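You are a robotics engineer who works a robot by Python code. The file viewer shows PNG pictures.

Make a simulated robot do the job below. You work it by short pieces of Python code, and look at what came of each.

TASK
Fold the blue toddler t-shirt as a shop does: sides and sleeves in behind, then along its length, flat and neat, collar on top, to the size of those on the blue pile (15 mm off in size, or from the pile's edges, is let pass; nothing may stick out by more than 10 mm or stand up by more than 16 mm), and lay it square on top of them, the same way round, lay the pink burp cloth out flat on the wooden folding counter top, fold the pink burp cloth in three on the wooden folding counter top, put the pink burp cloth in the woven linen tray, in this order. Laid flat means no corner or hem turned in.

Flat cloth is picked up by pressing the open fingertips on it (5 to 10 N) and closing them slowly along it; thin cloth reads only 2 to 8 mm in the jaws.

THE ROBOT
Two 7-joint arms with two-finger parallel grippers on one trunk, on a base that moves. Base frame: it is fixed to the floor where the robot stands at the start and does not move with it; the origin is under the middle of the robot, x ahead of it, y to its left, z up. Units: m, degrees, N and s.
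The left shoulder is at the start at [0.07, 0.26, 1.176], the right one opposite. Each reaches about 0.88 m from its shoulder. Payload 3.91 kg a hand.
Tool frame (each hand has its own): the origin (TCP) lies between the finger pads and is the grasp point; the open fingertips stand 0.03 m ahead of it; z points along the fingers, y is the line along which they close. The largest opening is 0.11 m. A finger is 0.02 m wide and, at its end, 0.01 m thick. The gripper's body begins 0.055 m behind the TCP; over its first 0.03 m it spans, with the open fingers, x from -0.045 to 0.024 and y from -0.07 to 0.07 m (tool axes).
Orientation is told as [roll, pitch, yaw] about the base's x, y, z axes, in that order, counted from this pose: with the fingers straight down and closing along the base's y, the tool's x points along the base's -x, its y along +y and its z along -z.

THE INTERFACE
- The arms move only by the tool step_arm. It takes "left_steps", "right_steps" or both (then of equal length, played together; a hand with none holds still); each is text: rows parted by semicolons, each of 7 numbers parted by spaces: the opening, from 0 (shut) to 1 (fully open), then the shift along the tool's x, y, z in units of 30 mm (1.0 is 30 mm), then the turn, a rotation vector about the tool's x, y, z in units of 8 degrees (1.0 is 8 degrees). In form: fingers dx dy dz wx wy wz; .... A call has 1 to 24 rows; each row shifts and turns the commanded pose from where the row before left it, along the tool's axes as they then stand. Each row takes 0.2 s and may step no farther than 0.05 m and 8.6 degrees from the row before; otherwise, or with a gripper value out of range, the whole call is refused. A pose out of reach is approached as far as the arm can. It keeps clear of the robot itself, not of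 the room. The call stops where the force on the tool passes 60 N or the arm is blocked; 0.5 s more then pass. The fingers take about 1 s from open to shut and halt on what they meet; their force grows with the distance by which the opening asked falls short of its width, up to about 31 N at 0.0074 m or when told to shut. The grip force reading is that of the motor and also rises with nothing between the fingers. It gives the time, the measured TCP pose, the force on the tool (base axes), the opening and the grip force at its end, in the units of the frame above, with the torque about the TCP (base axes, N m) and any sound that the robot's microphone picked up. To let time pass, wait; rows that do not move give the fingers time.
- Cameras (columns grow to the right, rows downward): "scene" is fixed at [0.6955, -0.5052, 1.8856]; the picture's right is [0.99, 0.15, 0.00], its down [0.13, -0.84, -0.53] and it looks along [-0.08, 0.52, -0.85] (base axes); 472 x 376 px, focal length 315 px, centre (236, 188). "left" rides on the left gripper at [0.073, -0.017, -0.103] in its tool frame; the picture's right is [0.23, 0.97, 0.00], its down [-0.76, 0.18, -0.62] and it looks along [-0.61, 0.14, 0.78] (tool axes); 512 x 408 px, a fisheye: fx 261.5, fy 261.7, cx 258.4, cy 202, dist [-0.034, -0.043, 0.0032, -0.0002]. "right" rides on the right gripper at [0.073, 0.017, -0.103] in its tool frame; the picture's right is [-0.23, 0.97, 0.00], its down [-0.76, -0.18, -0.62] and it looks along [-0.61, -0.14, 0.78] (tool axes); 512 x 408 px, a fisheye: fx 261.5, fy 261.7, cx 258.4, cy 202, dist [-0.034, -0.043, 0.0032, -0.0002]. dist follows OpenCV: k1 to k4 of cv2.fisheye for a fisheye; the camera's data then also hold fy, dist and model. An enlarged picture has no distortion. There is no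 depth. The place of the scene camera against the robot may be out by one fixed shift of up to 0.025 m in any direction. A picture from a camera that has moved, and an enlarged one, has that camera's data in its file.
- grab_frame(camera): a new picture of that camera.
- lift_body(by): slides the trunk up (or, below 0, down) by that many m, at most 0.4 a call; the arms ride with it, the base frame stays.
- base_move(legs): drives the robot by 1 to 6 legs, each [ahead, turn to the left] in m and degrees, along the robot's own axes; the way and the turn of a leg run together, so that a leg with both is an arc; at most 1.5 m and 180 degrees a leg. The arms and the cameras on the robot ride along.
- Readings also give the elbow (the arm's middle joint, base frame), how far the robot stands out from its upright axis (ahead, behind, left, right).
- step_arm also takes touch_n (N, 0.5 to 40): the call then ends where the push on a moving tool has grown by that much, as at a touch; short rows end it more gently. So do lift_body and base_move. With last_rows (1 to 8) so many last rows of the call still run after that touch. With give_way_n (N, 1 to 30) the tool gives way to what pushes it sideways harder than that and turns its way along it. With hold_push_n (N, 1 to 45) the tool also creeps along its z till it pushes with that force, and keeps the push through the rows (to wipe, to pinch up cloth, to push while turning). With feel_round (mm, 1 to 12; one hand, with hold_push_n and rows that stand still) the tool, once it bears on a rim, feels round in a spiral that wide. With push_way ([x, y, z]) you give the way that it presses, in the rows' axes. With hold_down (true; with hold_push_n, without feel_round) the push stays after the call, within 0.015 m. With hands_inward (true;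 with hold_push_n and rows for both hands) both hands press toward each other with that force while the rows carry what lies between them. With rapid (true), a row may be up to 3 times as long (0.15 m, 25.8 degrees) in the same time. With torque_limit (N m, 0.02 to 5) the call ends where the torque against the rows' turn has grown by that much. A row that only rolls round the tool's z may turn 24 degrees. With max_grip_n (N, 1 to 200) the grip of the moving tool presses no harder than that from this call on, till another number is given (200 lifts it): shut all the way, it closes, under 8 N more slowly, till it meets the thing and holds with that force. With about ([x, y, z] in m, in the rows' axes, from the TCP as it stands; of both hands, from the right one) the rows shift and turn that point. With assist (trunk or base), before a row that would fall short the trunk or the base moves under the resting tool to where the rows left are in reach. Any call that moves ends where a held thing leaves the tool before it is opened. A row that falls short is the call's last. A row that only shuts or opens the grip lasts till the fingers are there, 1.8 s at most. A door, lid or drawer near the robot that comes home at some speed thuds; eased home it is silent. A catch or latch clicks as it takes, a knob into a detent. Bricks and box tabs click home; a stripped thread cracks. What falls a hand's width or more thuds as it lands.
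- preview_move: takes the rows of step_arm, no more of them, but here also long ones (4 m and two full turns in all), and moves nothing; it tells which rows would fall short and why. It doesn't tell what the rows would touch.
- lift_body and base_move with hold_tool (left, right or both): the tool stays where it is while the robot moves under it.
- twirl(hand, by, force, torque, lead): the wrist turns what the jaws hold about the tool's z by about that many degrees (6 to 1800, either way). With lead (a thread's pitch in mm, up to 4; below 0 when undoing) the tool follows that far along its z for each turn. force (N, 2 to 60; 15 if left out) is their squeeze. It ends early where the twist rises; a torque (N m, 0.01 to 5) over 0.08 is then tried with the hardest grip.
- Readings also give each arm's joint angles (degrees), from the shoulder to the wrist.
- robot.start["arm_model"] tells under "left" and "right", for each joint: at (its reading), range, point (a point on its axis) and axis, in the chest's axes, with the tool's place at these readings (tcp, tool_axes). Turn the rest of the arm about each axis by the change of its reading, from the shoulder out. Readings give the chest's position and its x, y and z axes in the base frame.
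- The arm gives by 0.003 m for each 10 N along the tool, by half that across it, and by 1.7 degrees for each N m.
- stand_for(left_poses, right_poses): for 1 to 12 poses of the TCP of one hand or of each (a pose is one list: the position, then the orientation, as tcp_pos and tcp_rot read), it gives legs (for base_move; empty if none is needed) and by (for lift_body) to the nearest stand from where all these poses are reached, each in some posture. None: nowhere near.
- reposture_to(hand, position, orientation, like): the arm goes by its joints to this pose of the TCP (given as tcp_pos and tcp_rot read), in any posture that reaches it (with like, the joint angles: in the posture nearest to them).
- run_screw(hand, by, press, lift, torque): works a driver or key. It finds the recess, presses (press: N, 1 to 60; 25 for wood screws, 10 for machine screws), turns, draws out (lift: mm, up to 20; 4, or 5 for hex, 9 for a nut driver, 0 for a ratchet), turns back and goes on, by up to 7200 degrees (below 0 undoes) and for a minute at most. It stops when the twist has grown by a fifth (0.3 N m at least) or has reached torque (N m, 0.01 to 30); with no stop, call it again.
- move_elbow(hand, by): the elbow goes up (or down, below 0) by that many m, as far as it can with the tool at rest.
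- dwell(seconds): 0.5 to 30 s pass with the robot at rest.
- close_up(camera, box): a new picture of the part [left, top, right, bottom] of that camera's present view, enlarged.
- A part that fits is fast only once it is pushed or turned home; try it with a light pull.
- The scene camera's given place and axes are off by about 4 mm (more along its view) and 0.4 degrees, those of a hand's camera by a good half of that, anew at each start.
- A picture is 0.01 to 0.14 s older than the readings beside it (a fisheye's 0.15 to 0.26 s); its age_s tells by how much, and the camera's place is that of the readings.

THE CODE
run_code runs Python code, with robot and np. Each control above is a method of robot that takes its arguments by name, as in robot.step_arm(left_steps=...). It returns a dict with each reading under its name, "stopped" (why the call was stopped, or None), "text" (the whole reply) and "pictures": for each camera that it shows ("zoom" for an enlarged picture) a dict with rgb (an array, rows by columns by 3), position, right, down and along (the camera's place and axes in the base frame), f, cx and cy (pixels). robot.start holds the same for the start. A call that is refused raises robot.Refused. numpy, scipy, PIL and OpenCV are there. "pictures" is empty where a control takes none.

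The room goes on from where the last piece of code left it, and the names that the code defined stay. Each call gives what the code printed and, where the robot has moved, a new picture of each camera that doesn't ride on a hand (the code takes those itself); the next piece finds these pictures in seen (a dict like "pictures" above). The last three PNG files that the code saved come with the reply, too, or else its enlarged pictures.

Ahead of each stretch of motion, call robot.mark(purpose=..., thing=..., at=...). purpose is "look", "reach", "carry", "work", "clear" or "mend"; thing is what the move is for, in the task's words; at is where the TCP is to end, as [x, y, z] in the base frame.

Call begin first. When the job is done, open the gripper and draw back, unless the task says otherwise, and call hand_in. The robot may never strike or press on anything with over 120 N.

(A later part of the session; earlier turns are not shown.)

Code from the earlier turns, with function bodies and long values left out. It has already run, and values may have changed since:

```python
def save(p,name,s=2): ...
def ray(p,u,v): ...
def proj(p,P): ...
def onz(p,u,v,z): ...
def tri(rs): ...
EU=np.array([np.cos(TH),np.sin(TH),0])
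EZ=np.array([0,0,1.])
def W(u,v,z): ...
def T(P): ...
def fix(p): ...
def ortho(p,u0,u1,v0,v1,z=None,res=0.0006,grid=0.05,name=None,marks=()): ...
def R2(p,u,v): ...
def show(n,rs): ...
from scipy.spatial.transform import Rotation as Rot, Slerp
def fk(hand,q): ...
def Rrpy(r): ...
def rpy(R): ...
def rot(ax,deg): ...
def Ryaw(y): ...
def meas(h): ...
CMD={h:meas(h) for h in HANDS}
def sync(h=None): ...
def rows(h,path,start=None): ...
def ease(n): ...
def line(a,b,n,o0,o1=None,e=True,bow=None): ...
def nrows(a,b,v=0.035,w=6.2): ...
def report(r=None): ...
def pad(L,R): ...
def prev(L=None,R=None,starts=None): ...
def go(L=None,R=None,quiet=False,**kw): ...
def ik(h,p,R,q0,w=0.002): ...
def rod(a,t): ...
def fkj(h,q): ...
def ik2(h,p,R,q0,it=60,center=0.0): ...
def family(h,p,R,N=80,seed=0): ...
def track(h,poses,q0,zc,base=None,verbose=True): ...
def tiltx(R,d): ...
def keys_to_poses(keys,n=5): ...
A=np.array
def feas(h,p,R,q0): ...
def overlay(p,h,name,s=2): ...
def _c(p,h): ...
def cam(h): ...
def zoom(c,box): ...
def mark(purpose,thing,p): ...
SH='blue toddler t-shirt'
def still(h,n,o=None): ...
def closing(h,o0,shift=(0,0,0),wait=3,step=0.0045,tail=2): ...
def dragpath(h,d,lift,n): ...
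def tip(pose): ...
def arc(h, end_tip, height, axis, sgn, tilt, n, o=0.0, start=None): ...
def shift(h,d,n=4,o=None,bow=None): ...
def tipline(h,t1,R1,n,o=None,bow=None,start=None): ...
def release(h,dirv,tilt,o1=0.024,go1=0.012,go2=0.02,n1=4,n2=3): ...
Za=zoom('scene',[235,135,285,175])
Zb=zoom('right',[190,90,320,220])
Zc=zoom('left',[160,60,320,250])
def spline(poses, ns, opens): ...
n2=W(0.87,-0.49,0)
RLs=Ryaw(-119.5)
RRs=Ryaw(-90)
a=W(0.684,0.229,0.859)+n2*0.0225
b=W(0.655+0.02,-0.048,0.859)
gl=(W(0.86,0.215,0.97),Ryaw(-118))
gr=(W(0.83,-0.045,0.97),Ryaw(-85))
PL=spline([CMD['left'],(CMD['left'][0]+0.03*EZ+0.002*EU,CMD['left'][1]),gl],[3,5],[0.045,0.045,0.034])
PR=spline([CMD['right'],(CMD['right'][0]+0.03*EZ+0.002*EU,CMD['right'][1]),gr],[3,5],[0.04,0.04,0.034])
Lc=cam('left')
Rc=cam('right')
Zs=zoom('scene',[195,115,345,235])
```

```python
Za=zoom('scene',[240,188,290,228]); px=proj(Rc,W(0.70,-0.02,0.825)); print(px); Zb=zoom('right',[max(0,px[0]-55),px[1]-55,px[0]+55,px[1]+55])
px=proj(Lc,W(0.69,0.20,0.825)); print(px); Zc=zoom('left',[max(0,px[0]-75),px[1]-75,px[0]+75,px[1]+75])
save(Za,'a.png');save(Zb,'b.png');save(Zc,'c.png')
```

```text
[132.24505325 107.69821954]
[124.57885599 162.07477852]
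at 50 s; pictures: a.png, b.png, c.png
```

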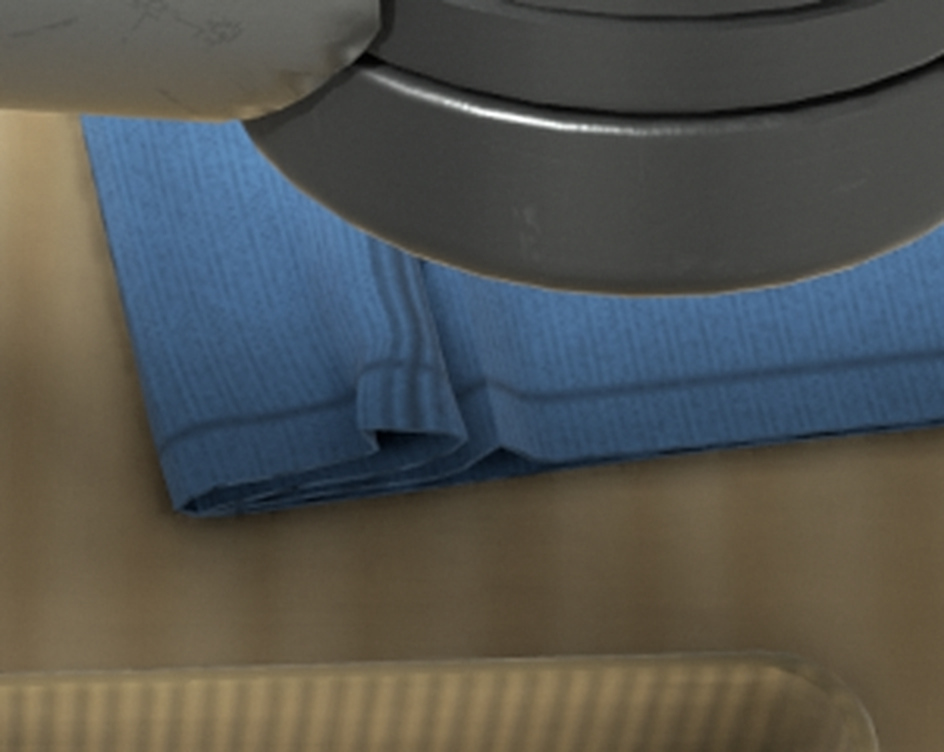

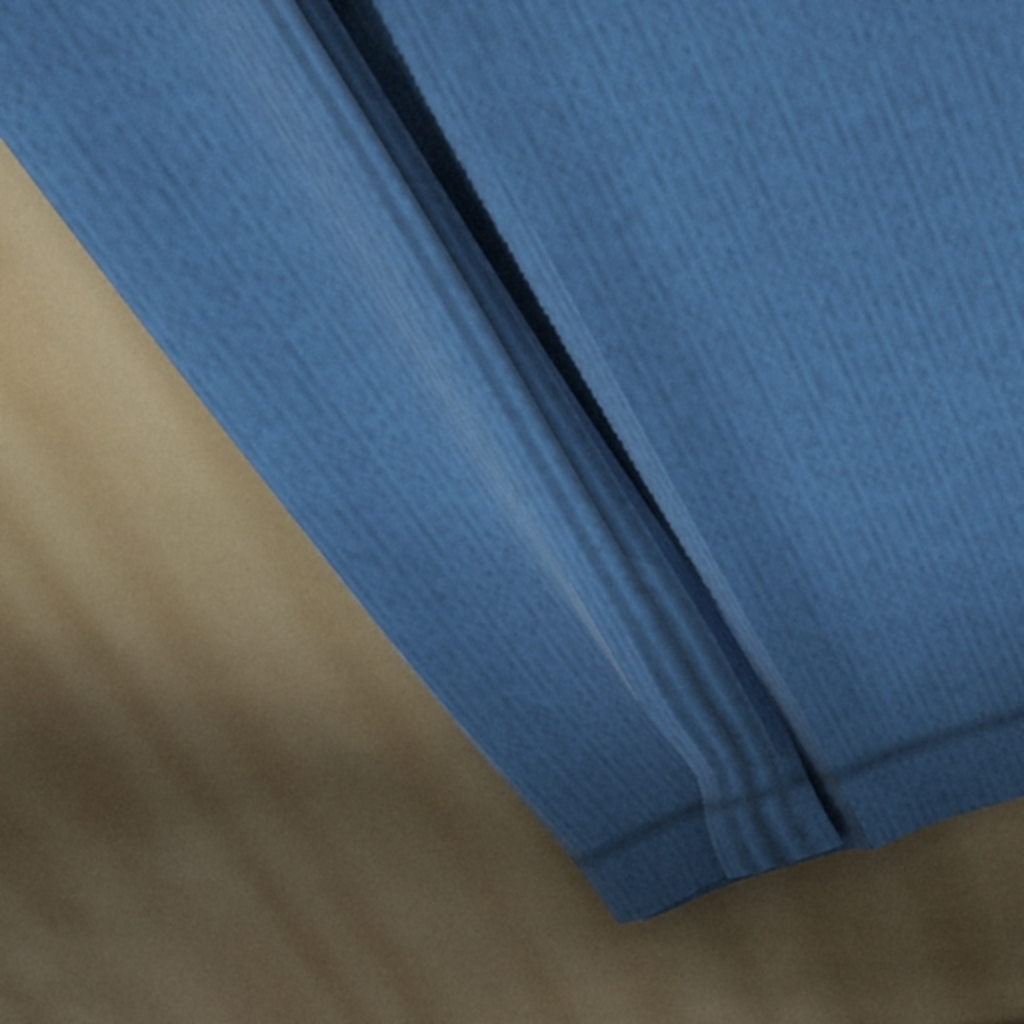

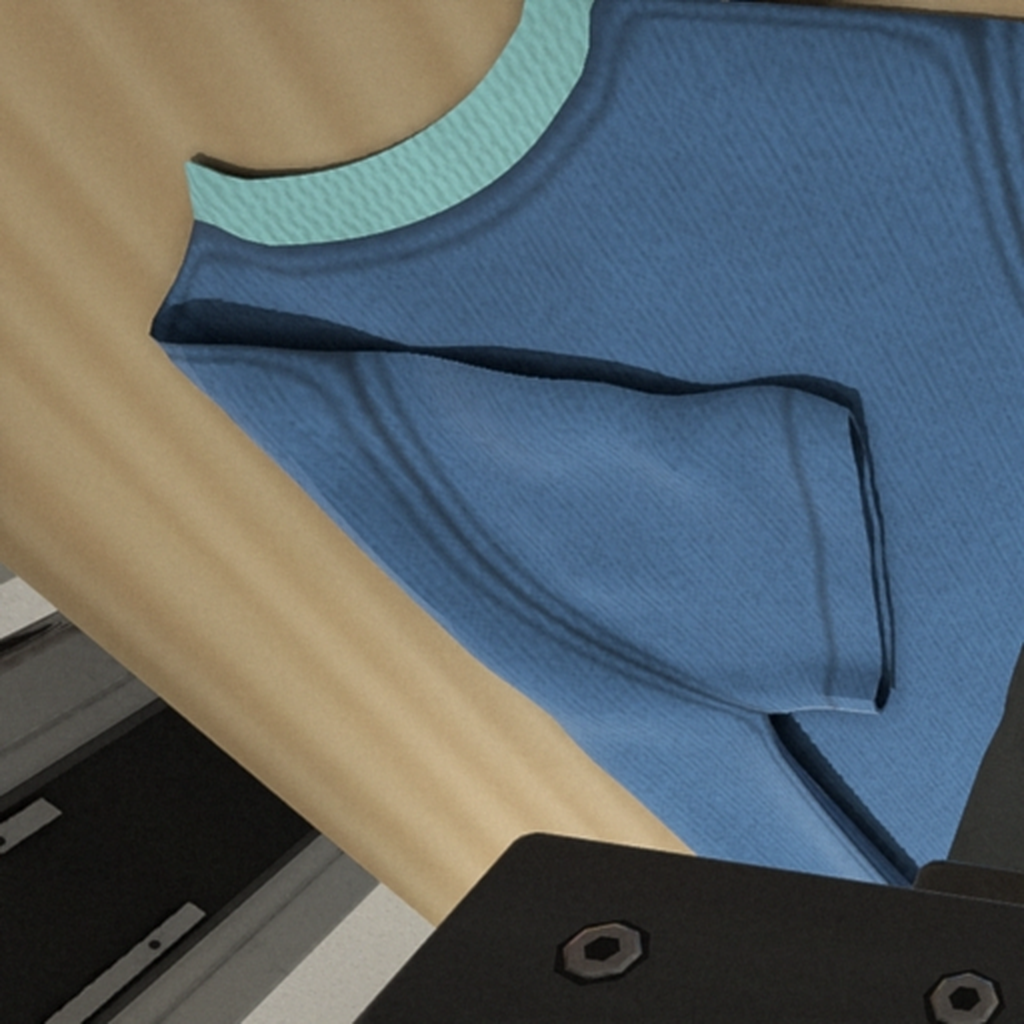

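```python
nL=W(0.877,-0.48,0); SU=W(0.9956,0.0941,0); SV=W(-0.0941,0.9956,0)
O=0.027
gl=(W(0.920,0.208,0.859)-nL*(0.003+O/2),Ryaw(-118.7)); gr=(W(0.8797,-0.031,0.859)-SU*(0.003+O/2),Ryaw(-84.6))
PL=line(CMD['left'],gl,6,0.034,O); PR=line(CMD['right'],gr,6,0.034,O)
PL=[(p,R,O) for p,R,o in PL]; PR=[(p,R,O) for p,R,o in PR]
r=prev(PL,PR)
if 'every row' in r['text']:
    mark('reach',SH,gl[0]); go(PL,PR)
    Zl=zoom('left',[185,115,335,235]);Zr=zoom('right',[185,115,335,235]); save(Zl,'a.png'); save(Zr,'b.png')
```

```text
every row is in reach
t 51.5 stopped None
left uvz [0.906  0.2152 0.859 ] rot [-0.1, -0.2, -110.1] err [ 0.5 -0.7  0. ] F [-0.1 -0.2  0. ] open 0.0272 grip 0.1 elbow [0.67 0.28 1.2 ] q [81.8, -10.7, -138.8, 27.3, -55.7, 35.8, 23.5]
right uvz [ 0.8634 -0.0319  0.8579] rot [0.0, 0.1, -76.2] err [ 0.1  0.7 -1.1] F [-0.1  0.4  0.2] open 0.0274 grip 0.0 elbow [ 0.7  -0.16  1.23] q [86.1, 5.5, -123.3, 58.5, -58.5, 13.5, -126.4]
at 52 s; pictures: scene, a.png, b.png
```

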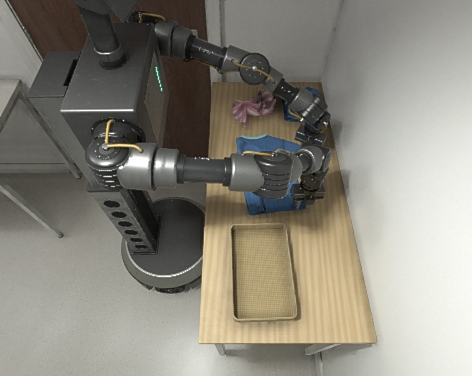

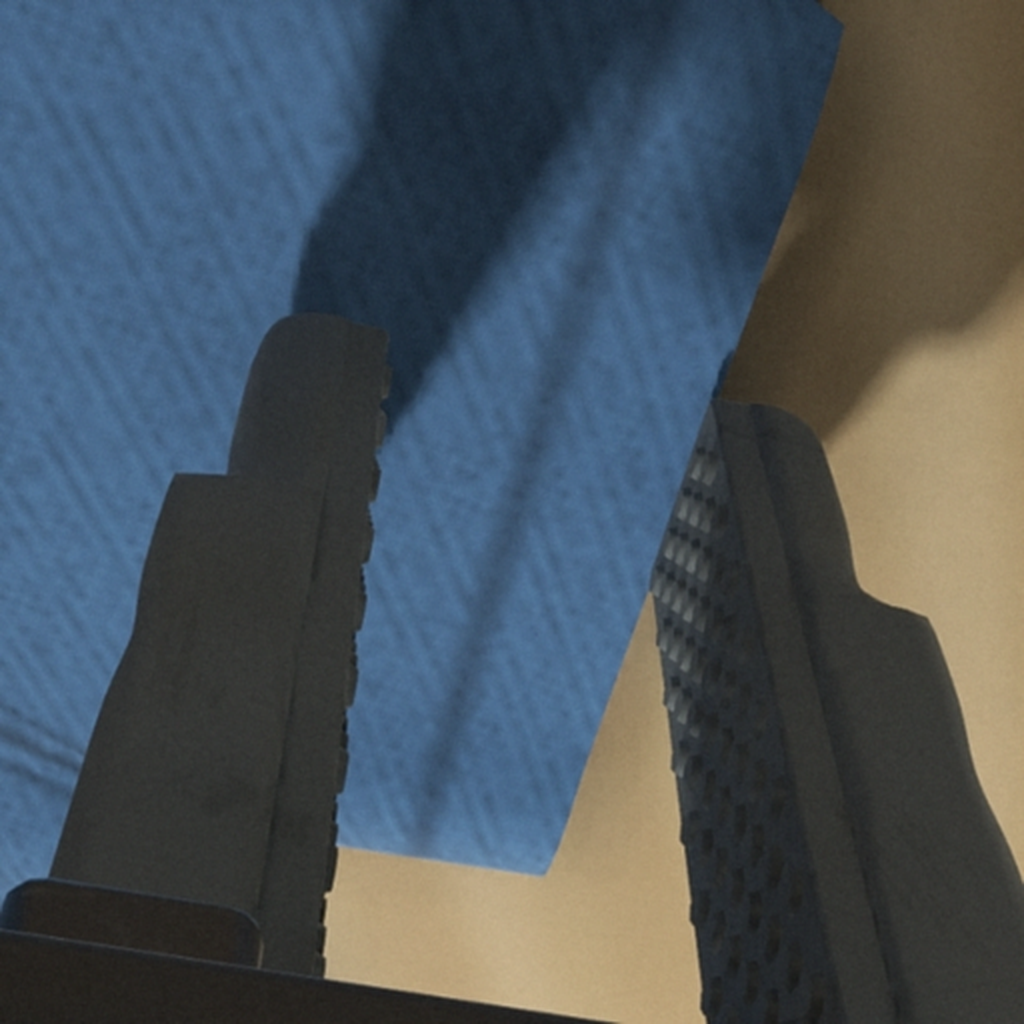

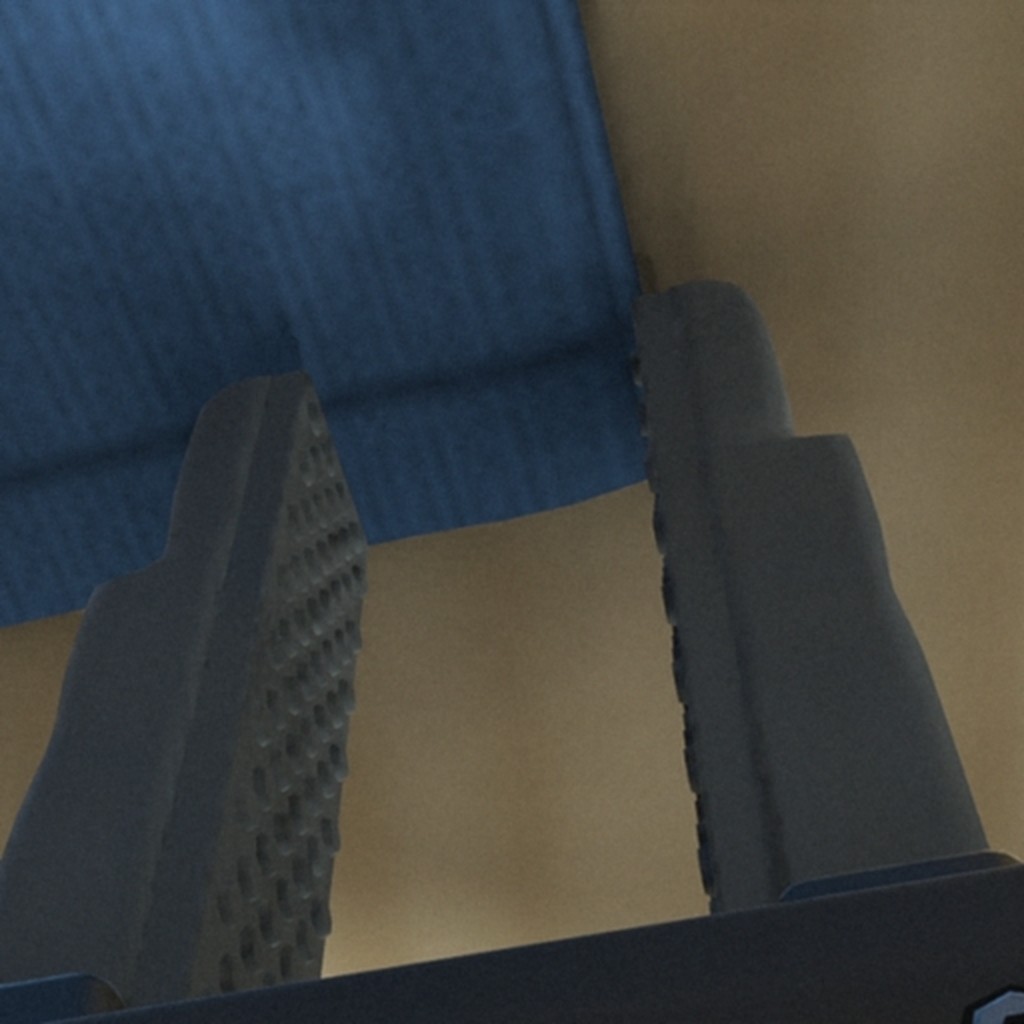

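```python
def pinch(h,o0,pre=(0,0,0),sh=(0,0,0),wait=5,step=0.0045,tail=1):
    p,R=CMD[h]; p=p+A(pre); n=int(np.ceil(o0/step)); out=[(p,R,o0)]*wait
    for i in range(1,n+1): out.append((p+A(sh)*i/n,R,o0*(1-i/n)))
    return out+[out[-1]]*tail
PL=pinch('left',O,-nL*0.002-0.002*EZ,-nL*0.011,wait=6); PR=pinch('right',O,-SU*0.0025-0.001*EZ,-SU*0.011,wait=6)
mark('work',SH,PL[-1][0]); r=go(PL,PR,hold_push_n=7)
Zl=zoom('left',[170,95,350,245]);Zr=zoom('right',[170,95,350,245]); save(Zl,'a.png'); save(Zr,'b.png')
```

```text
t 54.3 stopped None
left uvz [0.8956 0.221  0.8527] rot [0.6, -0.1, -110.3] err [ 1.4 -1.2 -4.3] F [ 1.5 -1.1  6.8] open 0.0043 grip 8.5 elbow [0.68 0.3  1.21] q [82.7, -6.3, -131.6, 35.6, -56.9, 26.8, 23.3]
right uvz [ 0.8513 -0.0329  0.8528] rot [0.2, -0.1, -76.0] err [ 1.5  0.9 -5.2] F [ 1.6 -0.   6. ] open 0.0001 grip 0.8 elbow [ 0.7  -0.17  1.23] q [85.9, 6.8, -122.7, 62.4, -58.2, 10.7, -124.8]
at 55 s; pictures: scene, a.png, b.png
```

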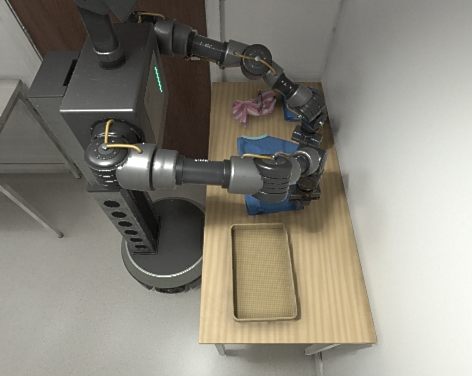

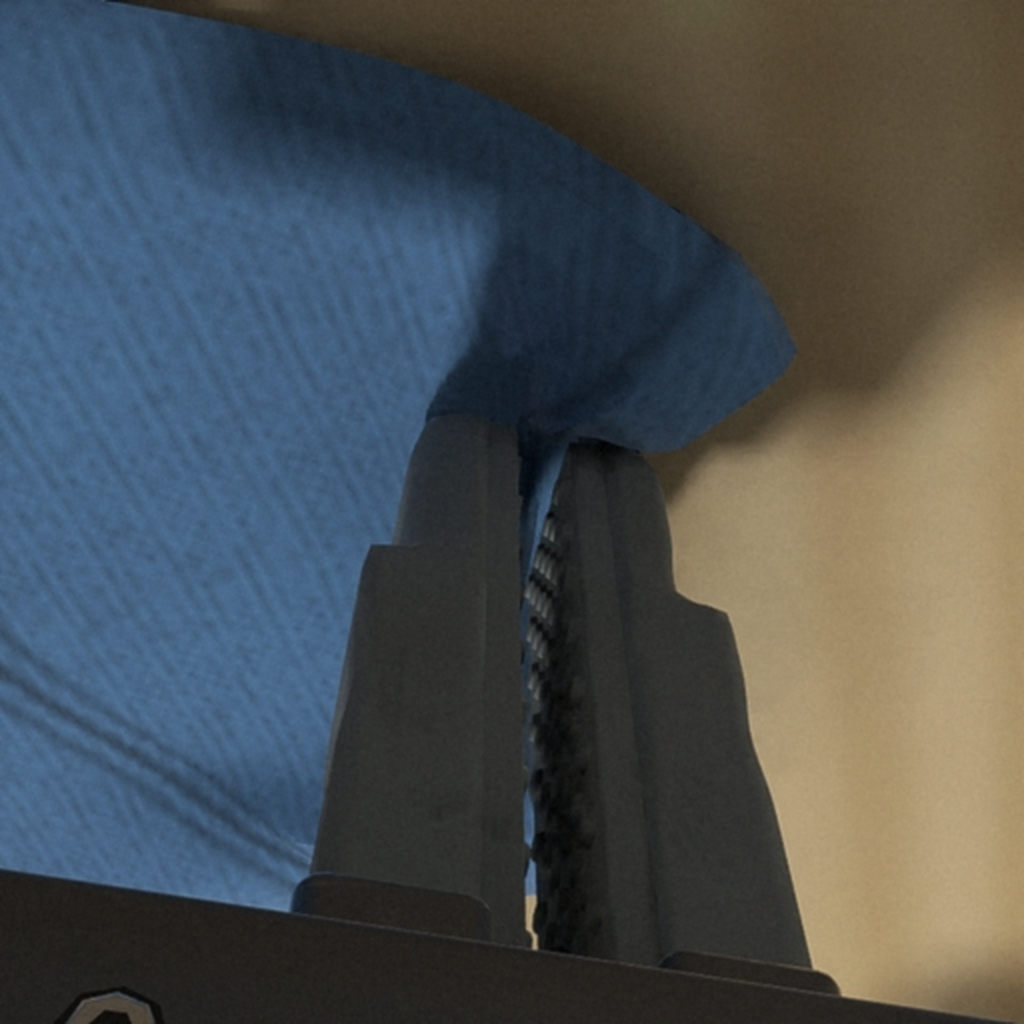

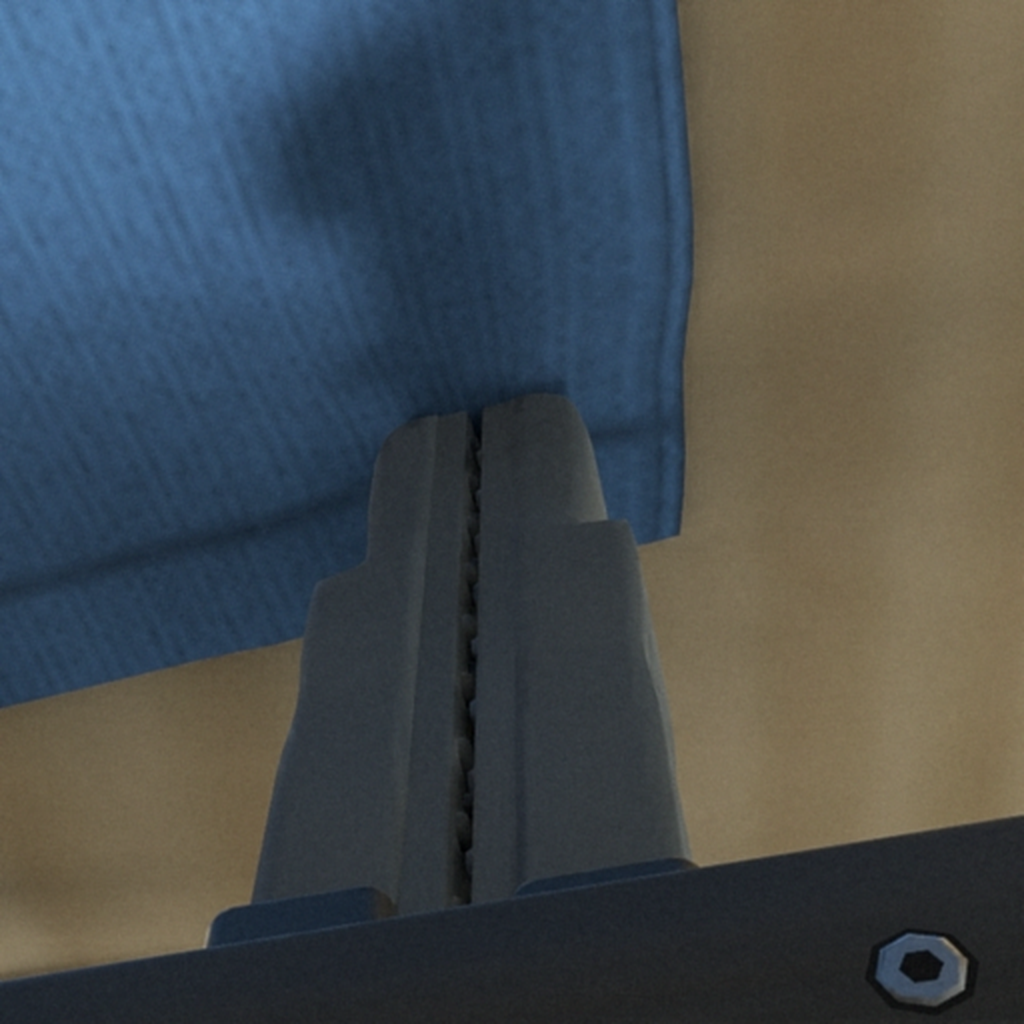

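```python
sync(); CMD['left']=(CMD['left'][0]-0.002*EZ,Ryaw(-118.7)); CMD['right']=(CMD['right'][0]-0.002*EZ,Ryaw(-84.6))
Rc=cam('right'); print(T(onz(Zr,680/2,535/2,0.823)),T(onz(Zr,692/2,270/2,0.823)),T(onz(Zr,678/2,2,0.823)))
O=0.036
pr=CMD['right'][0]; RR=CMD['right'][1]
gr=(W(0.8712,-0.031,0.860)-SU*(0.005+O/2),RR)
PR=[(pr+0.005*EZ,RR,0),(pr+0.010*EZ,RR,0)]+[(gr[0],RR,O)]*4
PL=shift('left',0.014*EZ,6)
mark('mend',SH,gr[0]); go(PL,PR)
Zl=zoom('left',[170,95,350,245]);Zr=zoom('right',[170,95,350,245]); save(Zl,'a.png'); save(Zr,'b.png')
```

```text
[ 0.87203424 -0.04197352  0.823     ] [ 0.87482392 -0.01041908  0.823     ] [0.87464165 0.01439272 0.823     ]
t 58.4 stopped None
left uvz [0.8946 0.2216 0.8632] rot [0.2, -0.1, -110.2] err [-1.   0.7 -1.5] F [-0.5 -0.  -0.1] open 0.0041 grip 7.8 elbow [0.68 0.31 1.22] q [84.3, -5.2, -130.0, 38.5, -58.1, 25.7, 23.7]
right uvz [ 0.8477 -0.034   0.8589] rot [0.1, -0.1, -75.9] err [-0.6 -0.8 -1.1] F [0.  0.1 0.2] open 0.036 grip 0.2 elbow [ 0.7  -0.18  1.24] q [86.7, 7.7, -122.1, 64.8, -58.8, 10.1, -123.8]
at 59 s; pictures: scene, a.png, b.png
```

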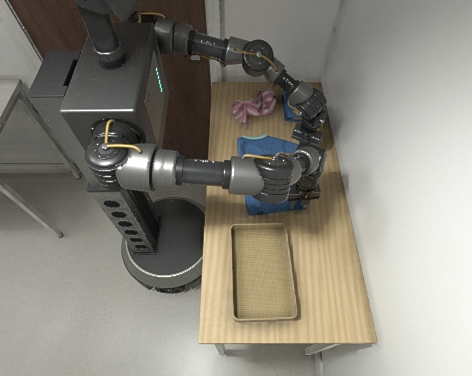

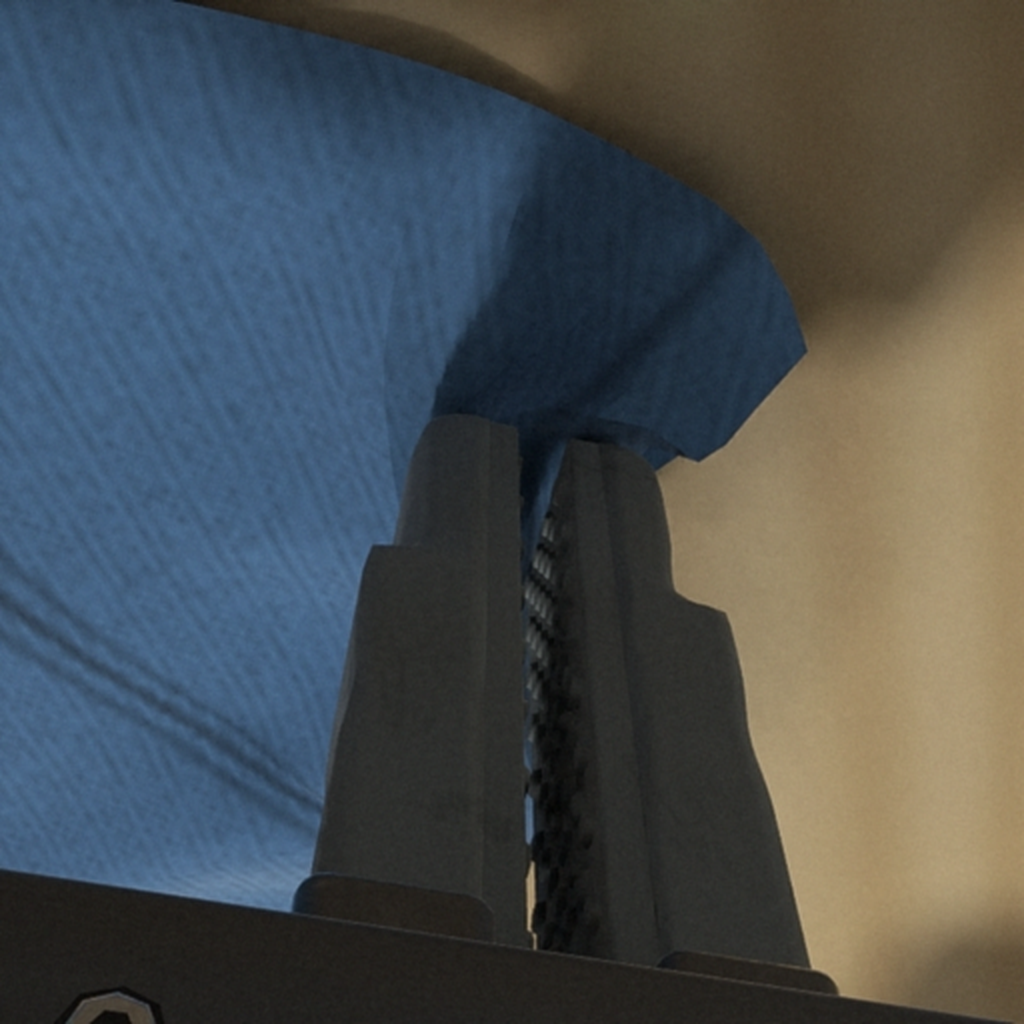

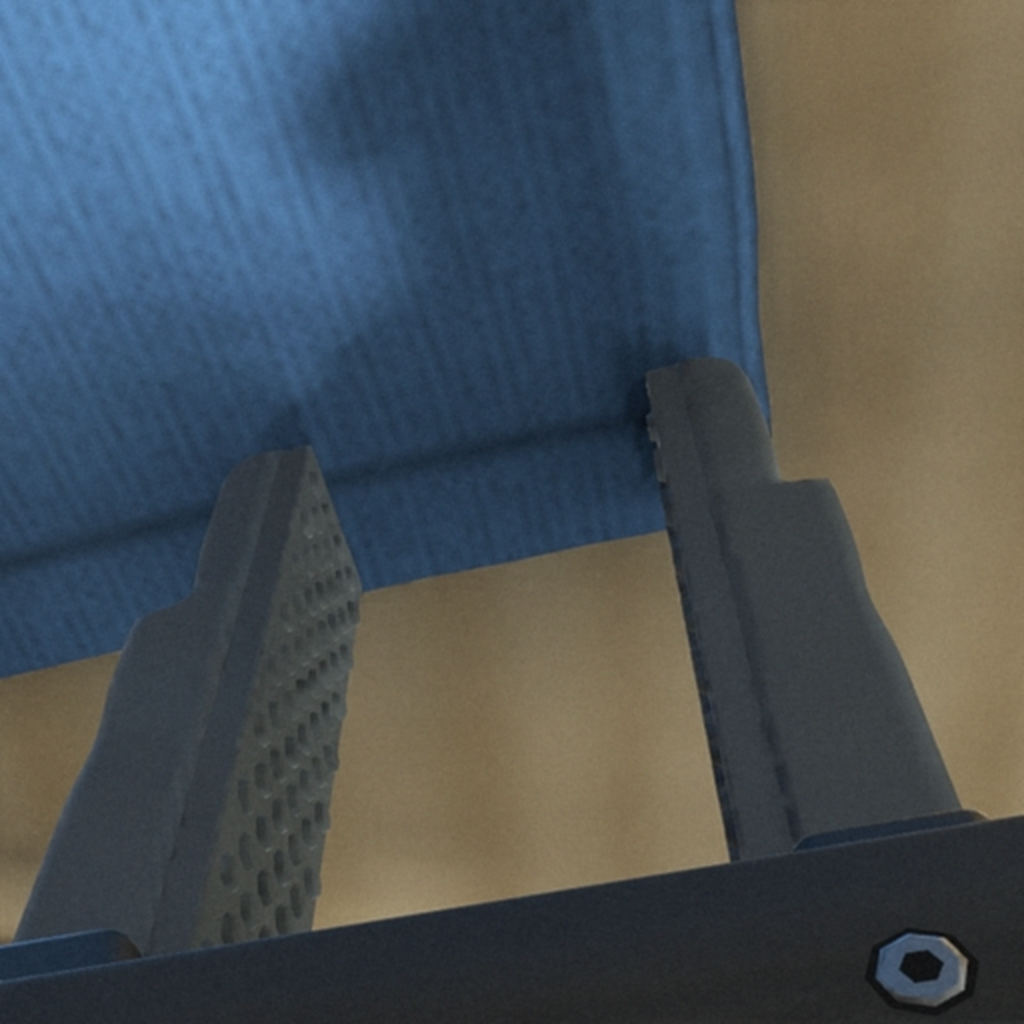

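```python
e=onz(Zr,770/2,415/2,0.8235); print(T(e),T(onz(Zr,758/2,230/2,0.8235)))
sync('right'); CMD['right']=(CMD['right'][0],Ryaw(-84.6))
O=0.0335
want=(e@SU)-0.0055-O/2; d=want-CMD['right'][0]@SU; print(d)
PR=pinch('right',O,SU*d-0.002*EZ,-SU*0.010,wait=7,tail=2)
PR=[(PR[0][0]+0.002*EZ,PR[0][1],0.0325)]+[(p,R,min(o,0.0325)) for p,R,o in PR]
mark('mend',SH,PR[-1][0]); r=go(None,PR,hold_push_n=8)
Zr=zoom('right',[170,95,350,245]); save(Zr,'b.png')
```

```text
[ 0.87980719 -0.03175182  0.8235    ] [ 0.8787088 -0.0102341  0.8235   ]
0.009933816353943414
t 62.8 stopped None
left uvz [0.8941 0.2219 0.8634] rot [0.3, -0.1, -110.2] err [-1.5  0.9 -1.3] F [ 0.1 -0.1 -0.3] open 0.0038 grip 6.1 elbow [0.68 0.31 1.22] q [84.3, -5.3, -130.1, 38.4, -58.1, 25.8, 23.7]
right uvz [ 0.8482 -0.0329  0.8526] rot [0.3, -0.2, -76.0] err [ 0.6  1.  -4.3] F [ 0.8 -0.3  9.6] open 0.0039 grip 30.7 elbow [ 0.69 -0.17  1.23] q [86.0, 7.2, -122.5, 63.7, -58.3, 9.9, -124.1]
at 63 s; pictures: scene, b.png
```

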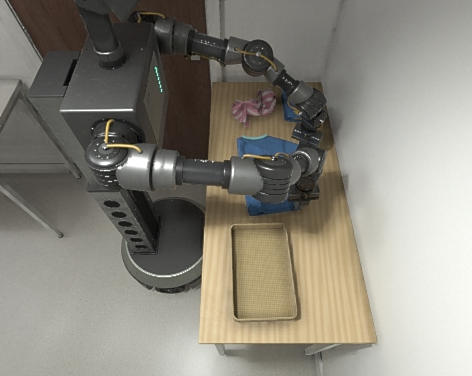

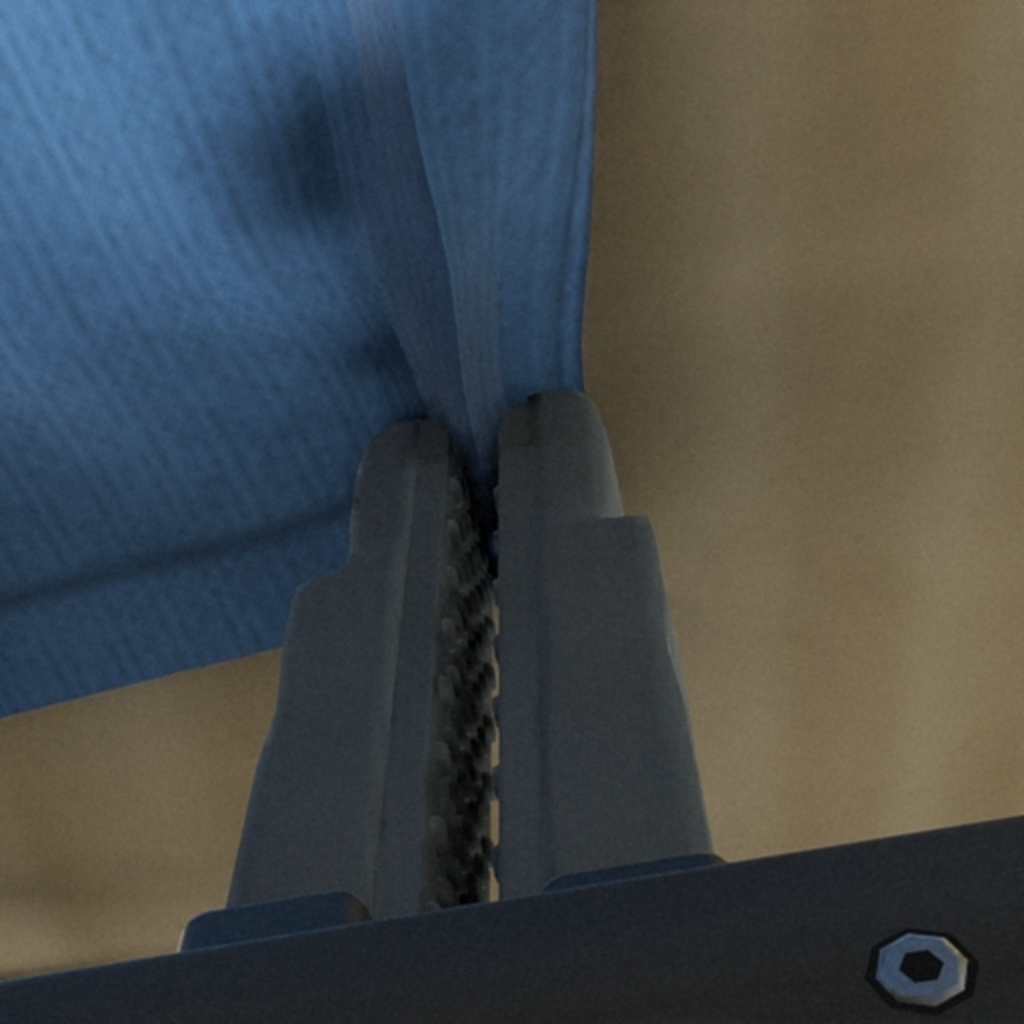

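```python
Lc=cam('left');Rc=cam('right');Zs=zoom('scene',[225,120,325,220])
ortho(Zs,0.56,1.0,-0.1,0.38,z=0.824,res=0.0005,grid=0.02,name='a.png'); ortho(Lc,0.56,1.0,0.0,0.38,z=0.823,res=0.0005,grid=0.02,name='b.png');save(Rc,'c.png')
```

```text
at 63 s; pictures: a.png, b.png, c.png
```

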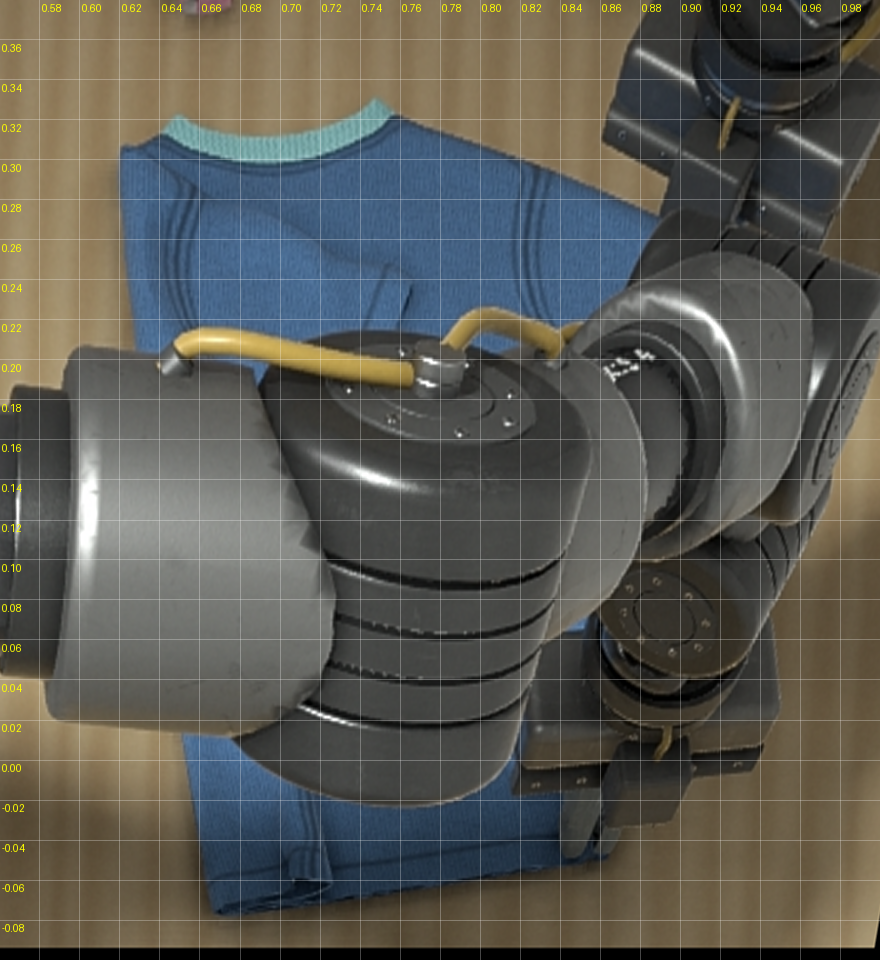

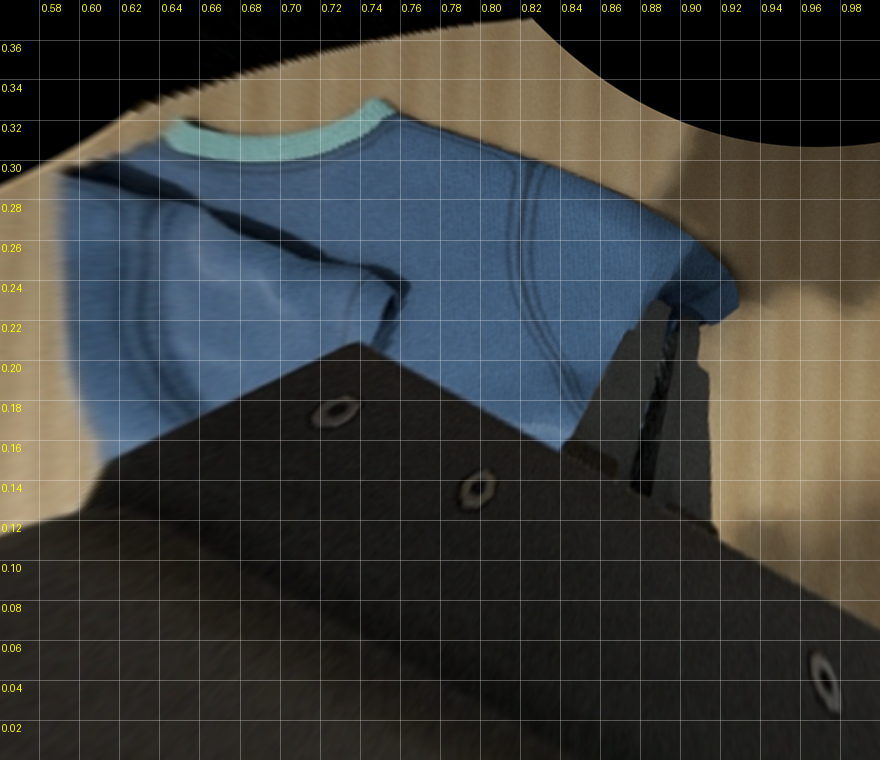

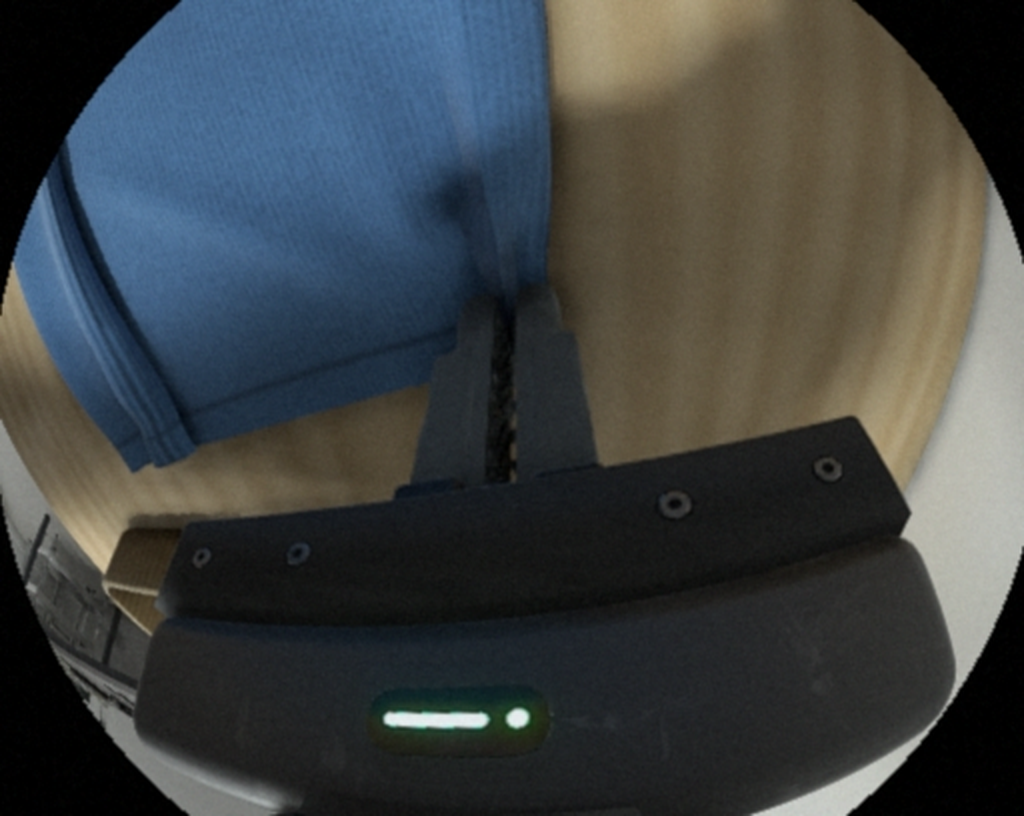

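```python
C0=W(0.699,0.318,0)
def S(s,t,z): return C0+s*SU+t*SV+z*EZ
def St(P): return np.round([(P-C0)@SU,(P-C0)@SV,P[2]],4)
sync(); CMD['left']=(CMD['left'][0],Ryaw(-118.7)); CMD['right']=(CMD['right'][0]-0.002*EZ,Ryaw(-84.6))
print(St(tip(CMD['left'])),St(tip(CMD['right'])))
tR=St(tip(CMD['right']))[1]
PL=arc('left',S(0.014,-0.104,0.843),0.066,SV,-1,36,20); PR=arc('right',S(0.076,tR,0.839),0.016,SV,-1,38,20)
print(T(PL[-1][1][:,2]),T(PR[-1][1][:,2]))
r=prev(PL,PR)
if 'every row' in r['text']:
    mark('work',SH,PL[-1][0]); go(PL[:13],PR[:13])
    Lc=cam('left');Rc=cam('right');Zs=zoom('scene',[225,120,325,220])
    ortho(Zs,0.56,1.0,-0.1,0.38,z=0.824,res=0.0005,grid=0.02,name='a.png'); save(Lc,'b.png');save(Rc,'c.png')
```

```text
[ 0.1852 -0.114   0.8334] [ 0.1156 -0.3634  0.8206]
[ 0.45355842  0.37386664 -0.80901699] [ 0.61293052  0.05792433 -0.78801075]
every row is in reach
t 65.9 stopped None
left uvz [0.7518 0.1991 0.9181] rot [30.4, 27.3, -54.7] err [ 0.7 -0.6  0. ] F [1.3 0.5 0.8] open 0.0036 grip 5.9 elbow [0.66 0.22 1.28] q [94.5, -20.4, -134.9, 82.4, -83.3, 0.5, 119.9]
right uvz [ 0.8027 -0.0375  0.8734] rot [26.1, 0.0, -75.9] err [-1.3 -0.4 -1.7] F [ 0.4 -0.3  0.4] open 0.0036 grip 31.2 elbow [ 0.69 -0.25  1.25] q [87.7, 18.9, -121.9, 101.0, -50.8, -33.3, -106.9]
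at 66 s; pictures: scene, a.png, b.png, c.png
```

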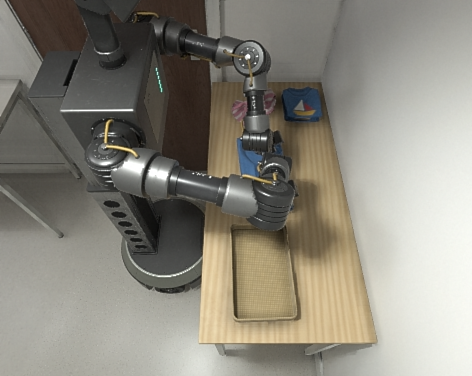

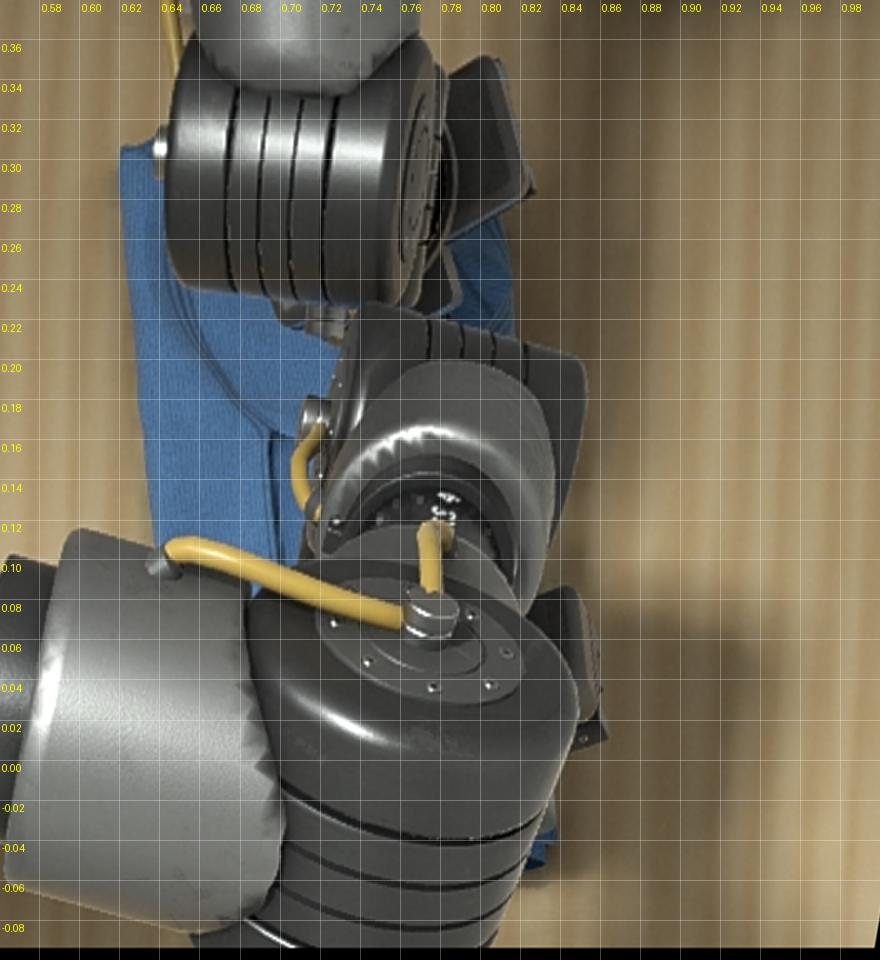

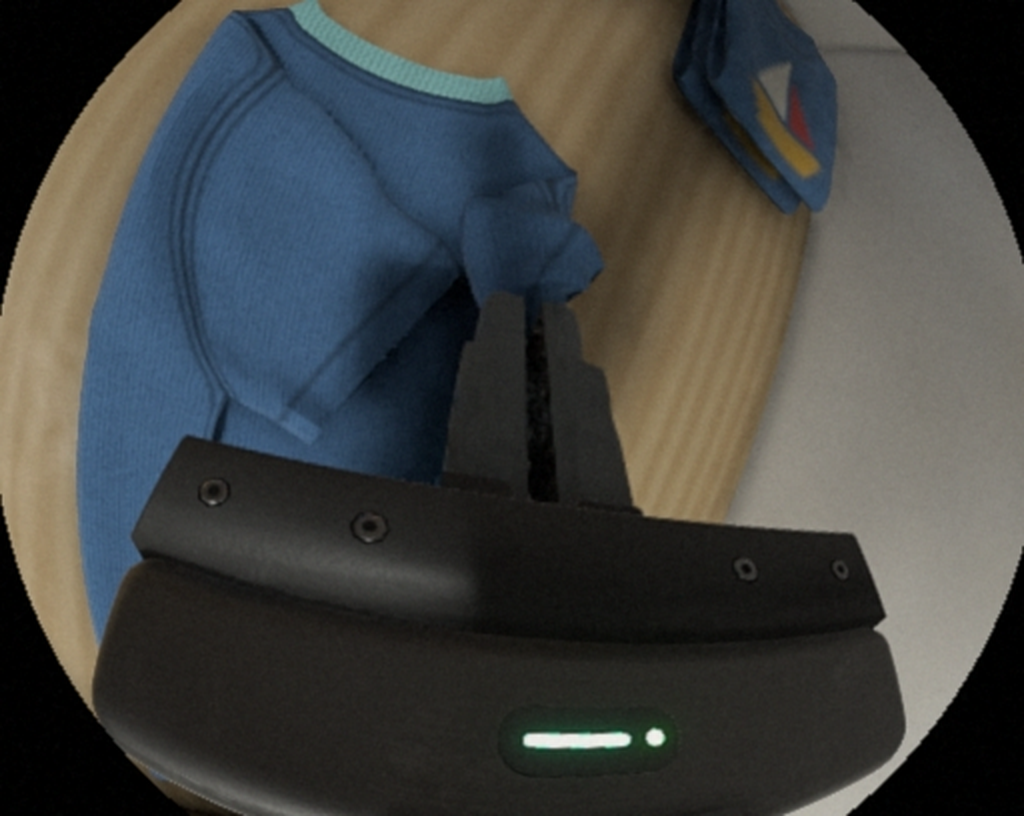

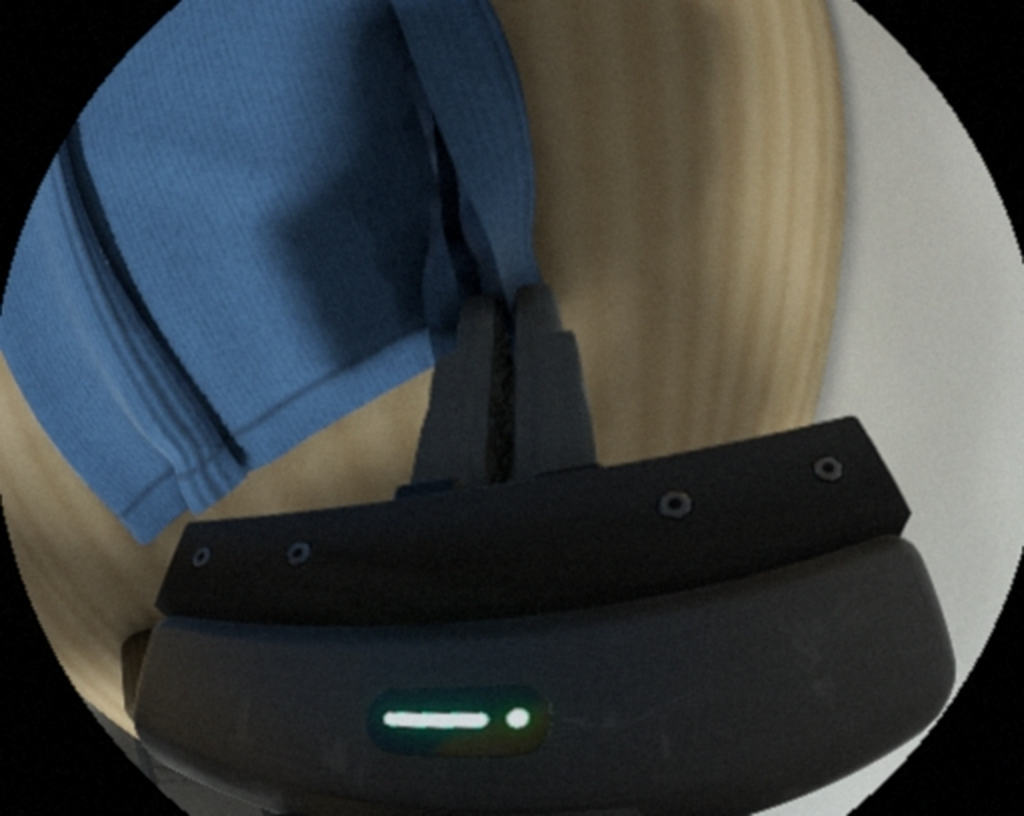

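```python
go(PL[13:],PR[13:])
Lc=cam('left');Rc=cam('right');Zs=zoom('scene',[225,120,325,220])
ln=[T(S(0.084,t,0))[:2] for t in np.arange(-0.38,0.01,0.02)]
ortho(Zs,0.56,1.0,-0.1,0.38,z=0.826,res=0.0005,grid=0.02,name='a.png',marks=ln); save(Lc,'b.png');save(Rc,'c.png')
```

```text
t 68.1 stopped None
left uvz [0.7097 0.204  0.8674] rot [35.9, 0.0, -42.0] err [ 0.6 -0.5  0.1] F [1.1 0.5 1.5] open 0.0036 grip 6.0 elbow [0.67 0.25 1.25] q [88.7, -14.8, -134.3, 100.5, -80.8, -23.6, 160.9]
right uvz [ 0.7892 -0.0392  0.8611] rot [37.9, 0.2, -76.0] err [-1.3 -0.8 -1.5] F [-0.2  0.   0.5] open 0.0036 grip 31.0 elbow [ 0.68 -0.26  1.22] q [83.9, 19.9, -125.3, 106.8, -44.0, -52.5, -107.4]
at 68 s; pictures: scene, a.png, b.png, c.png
```

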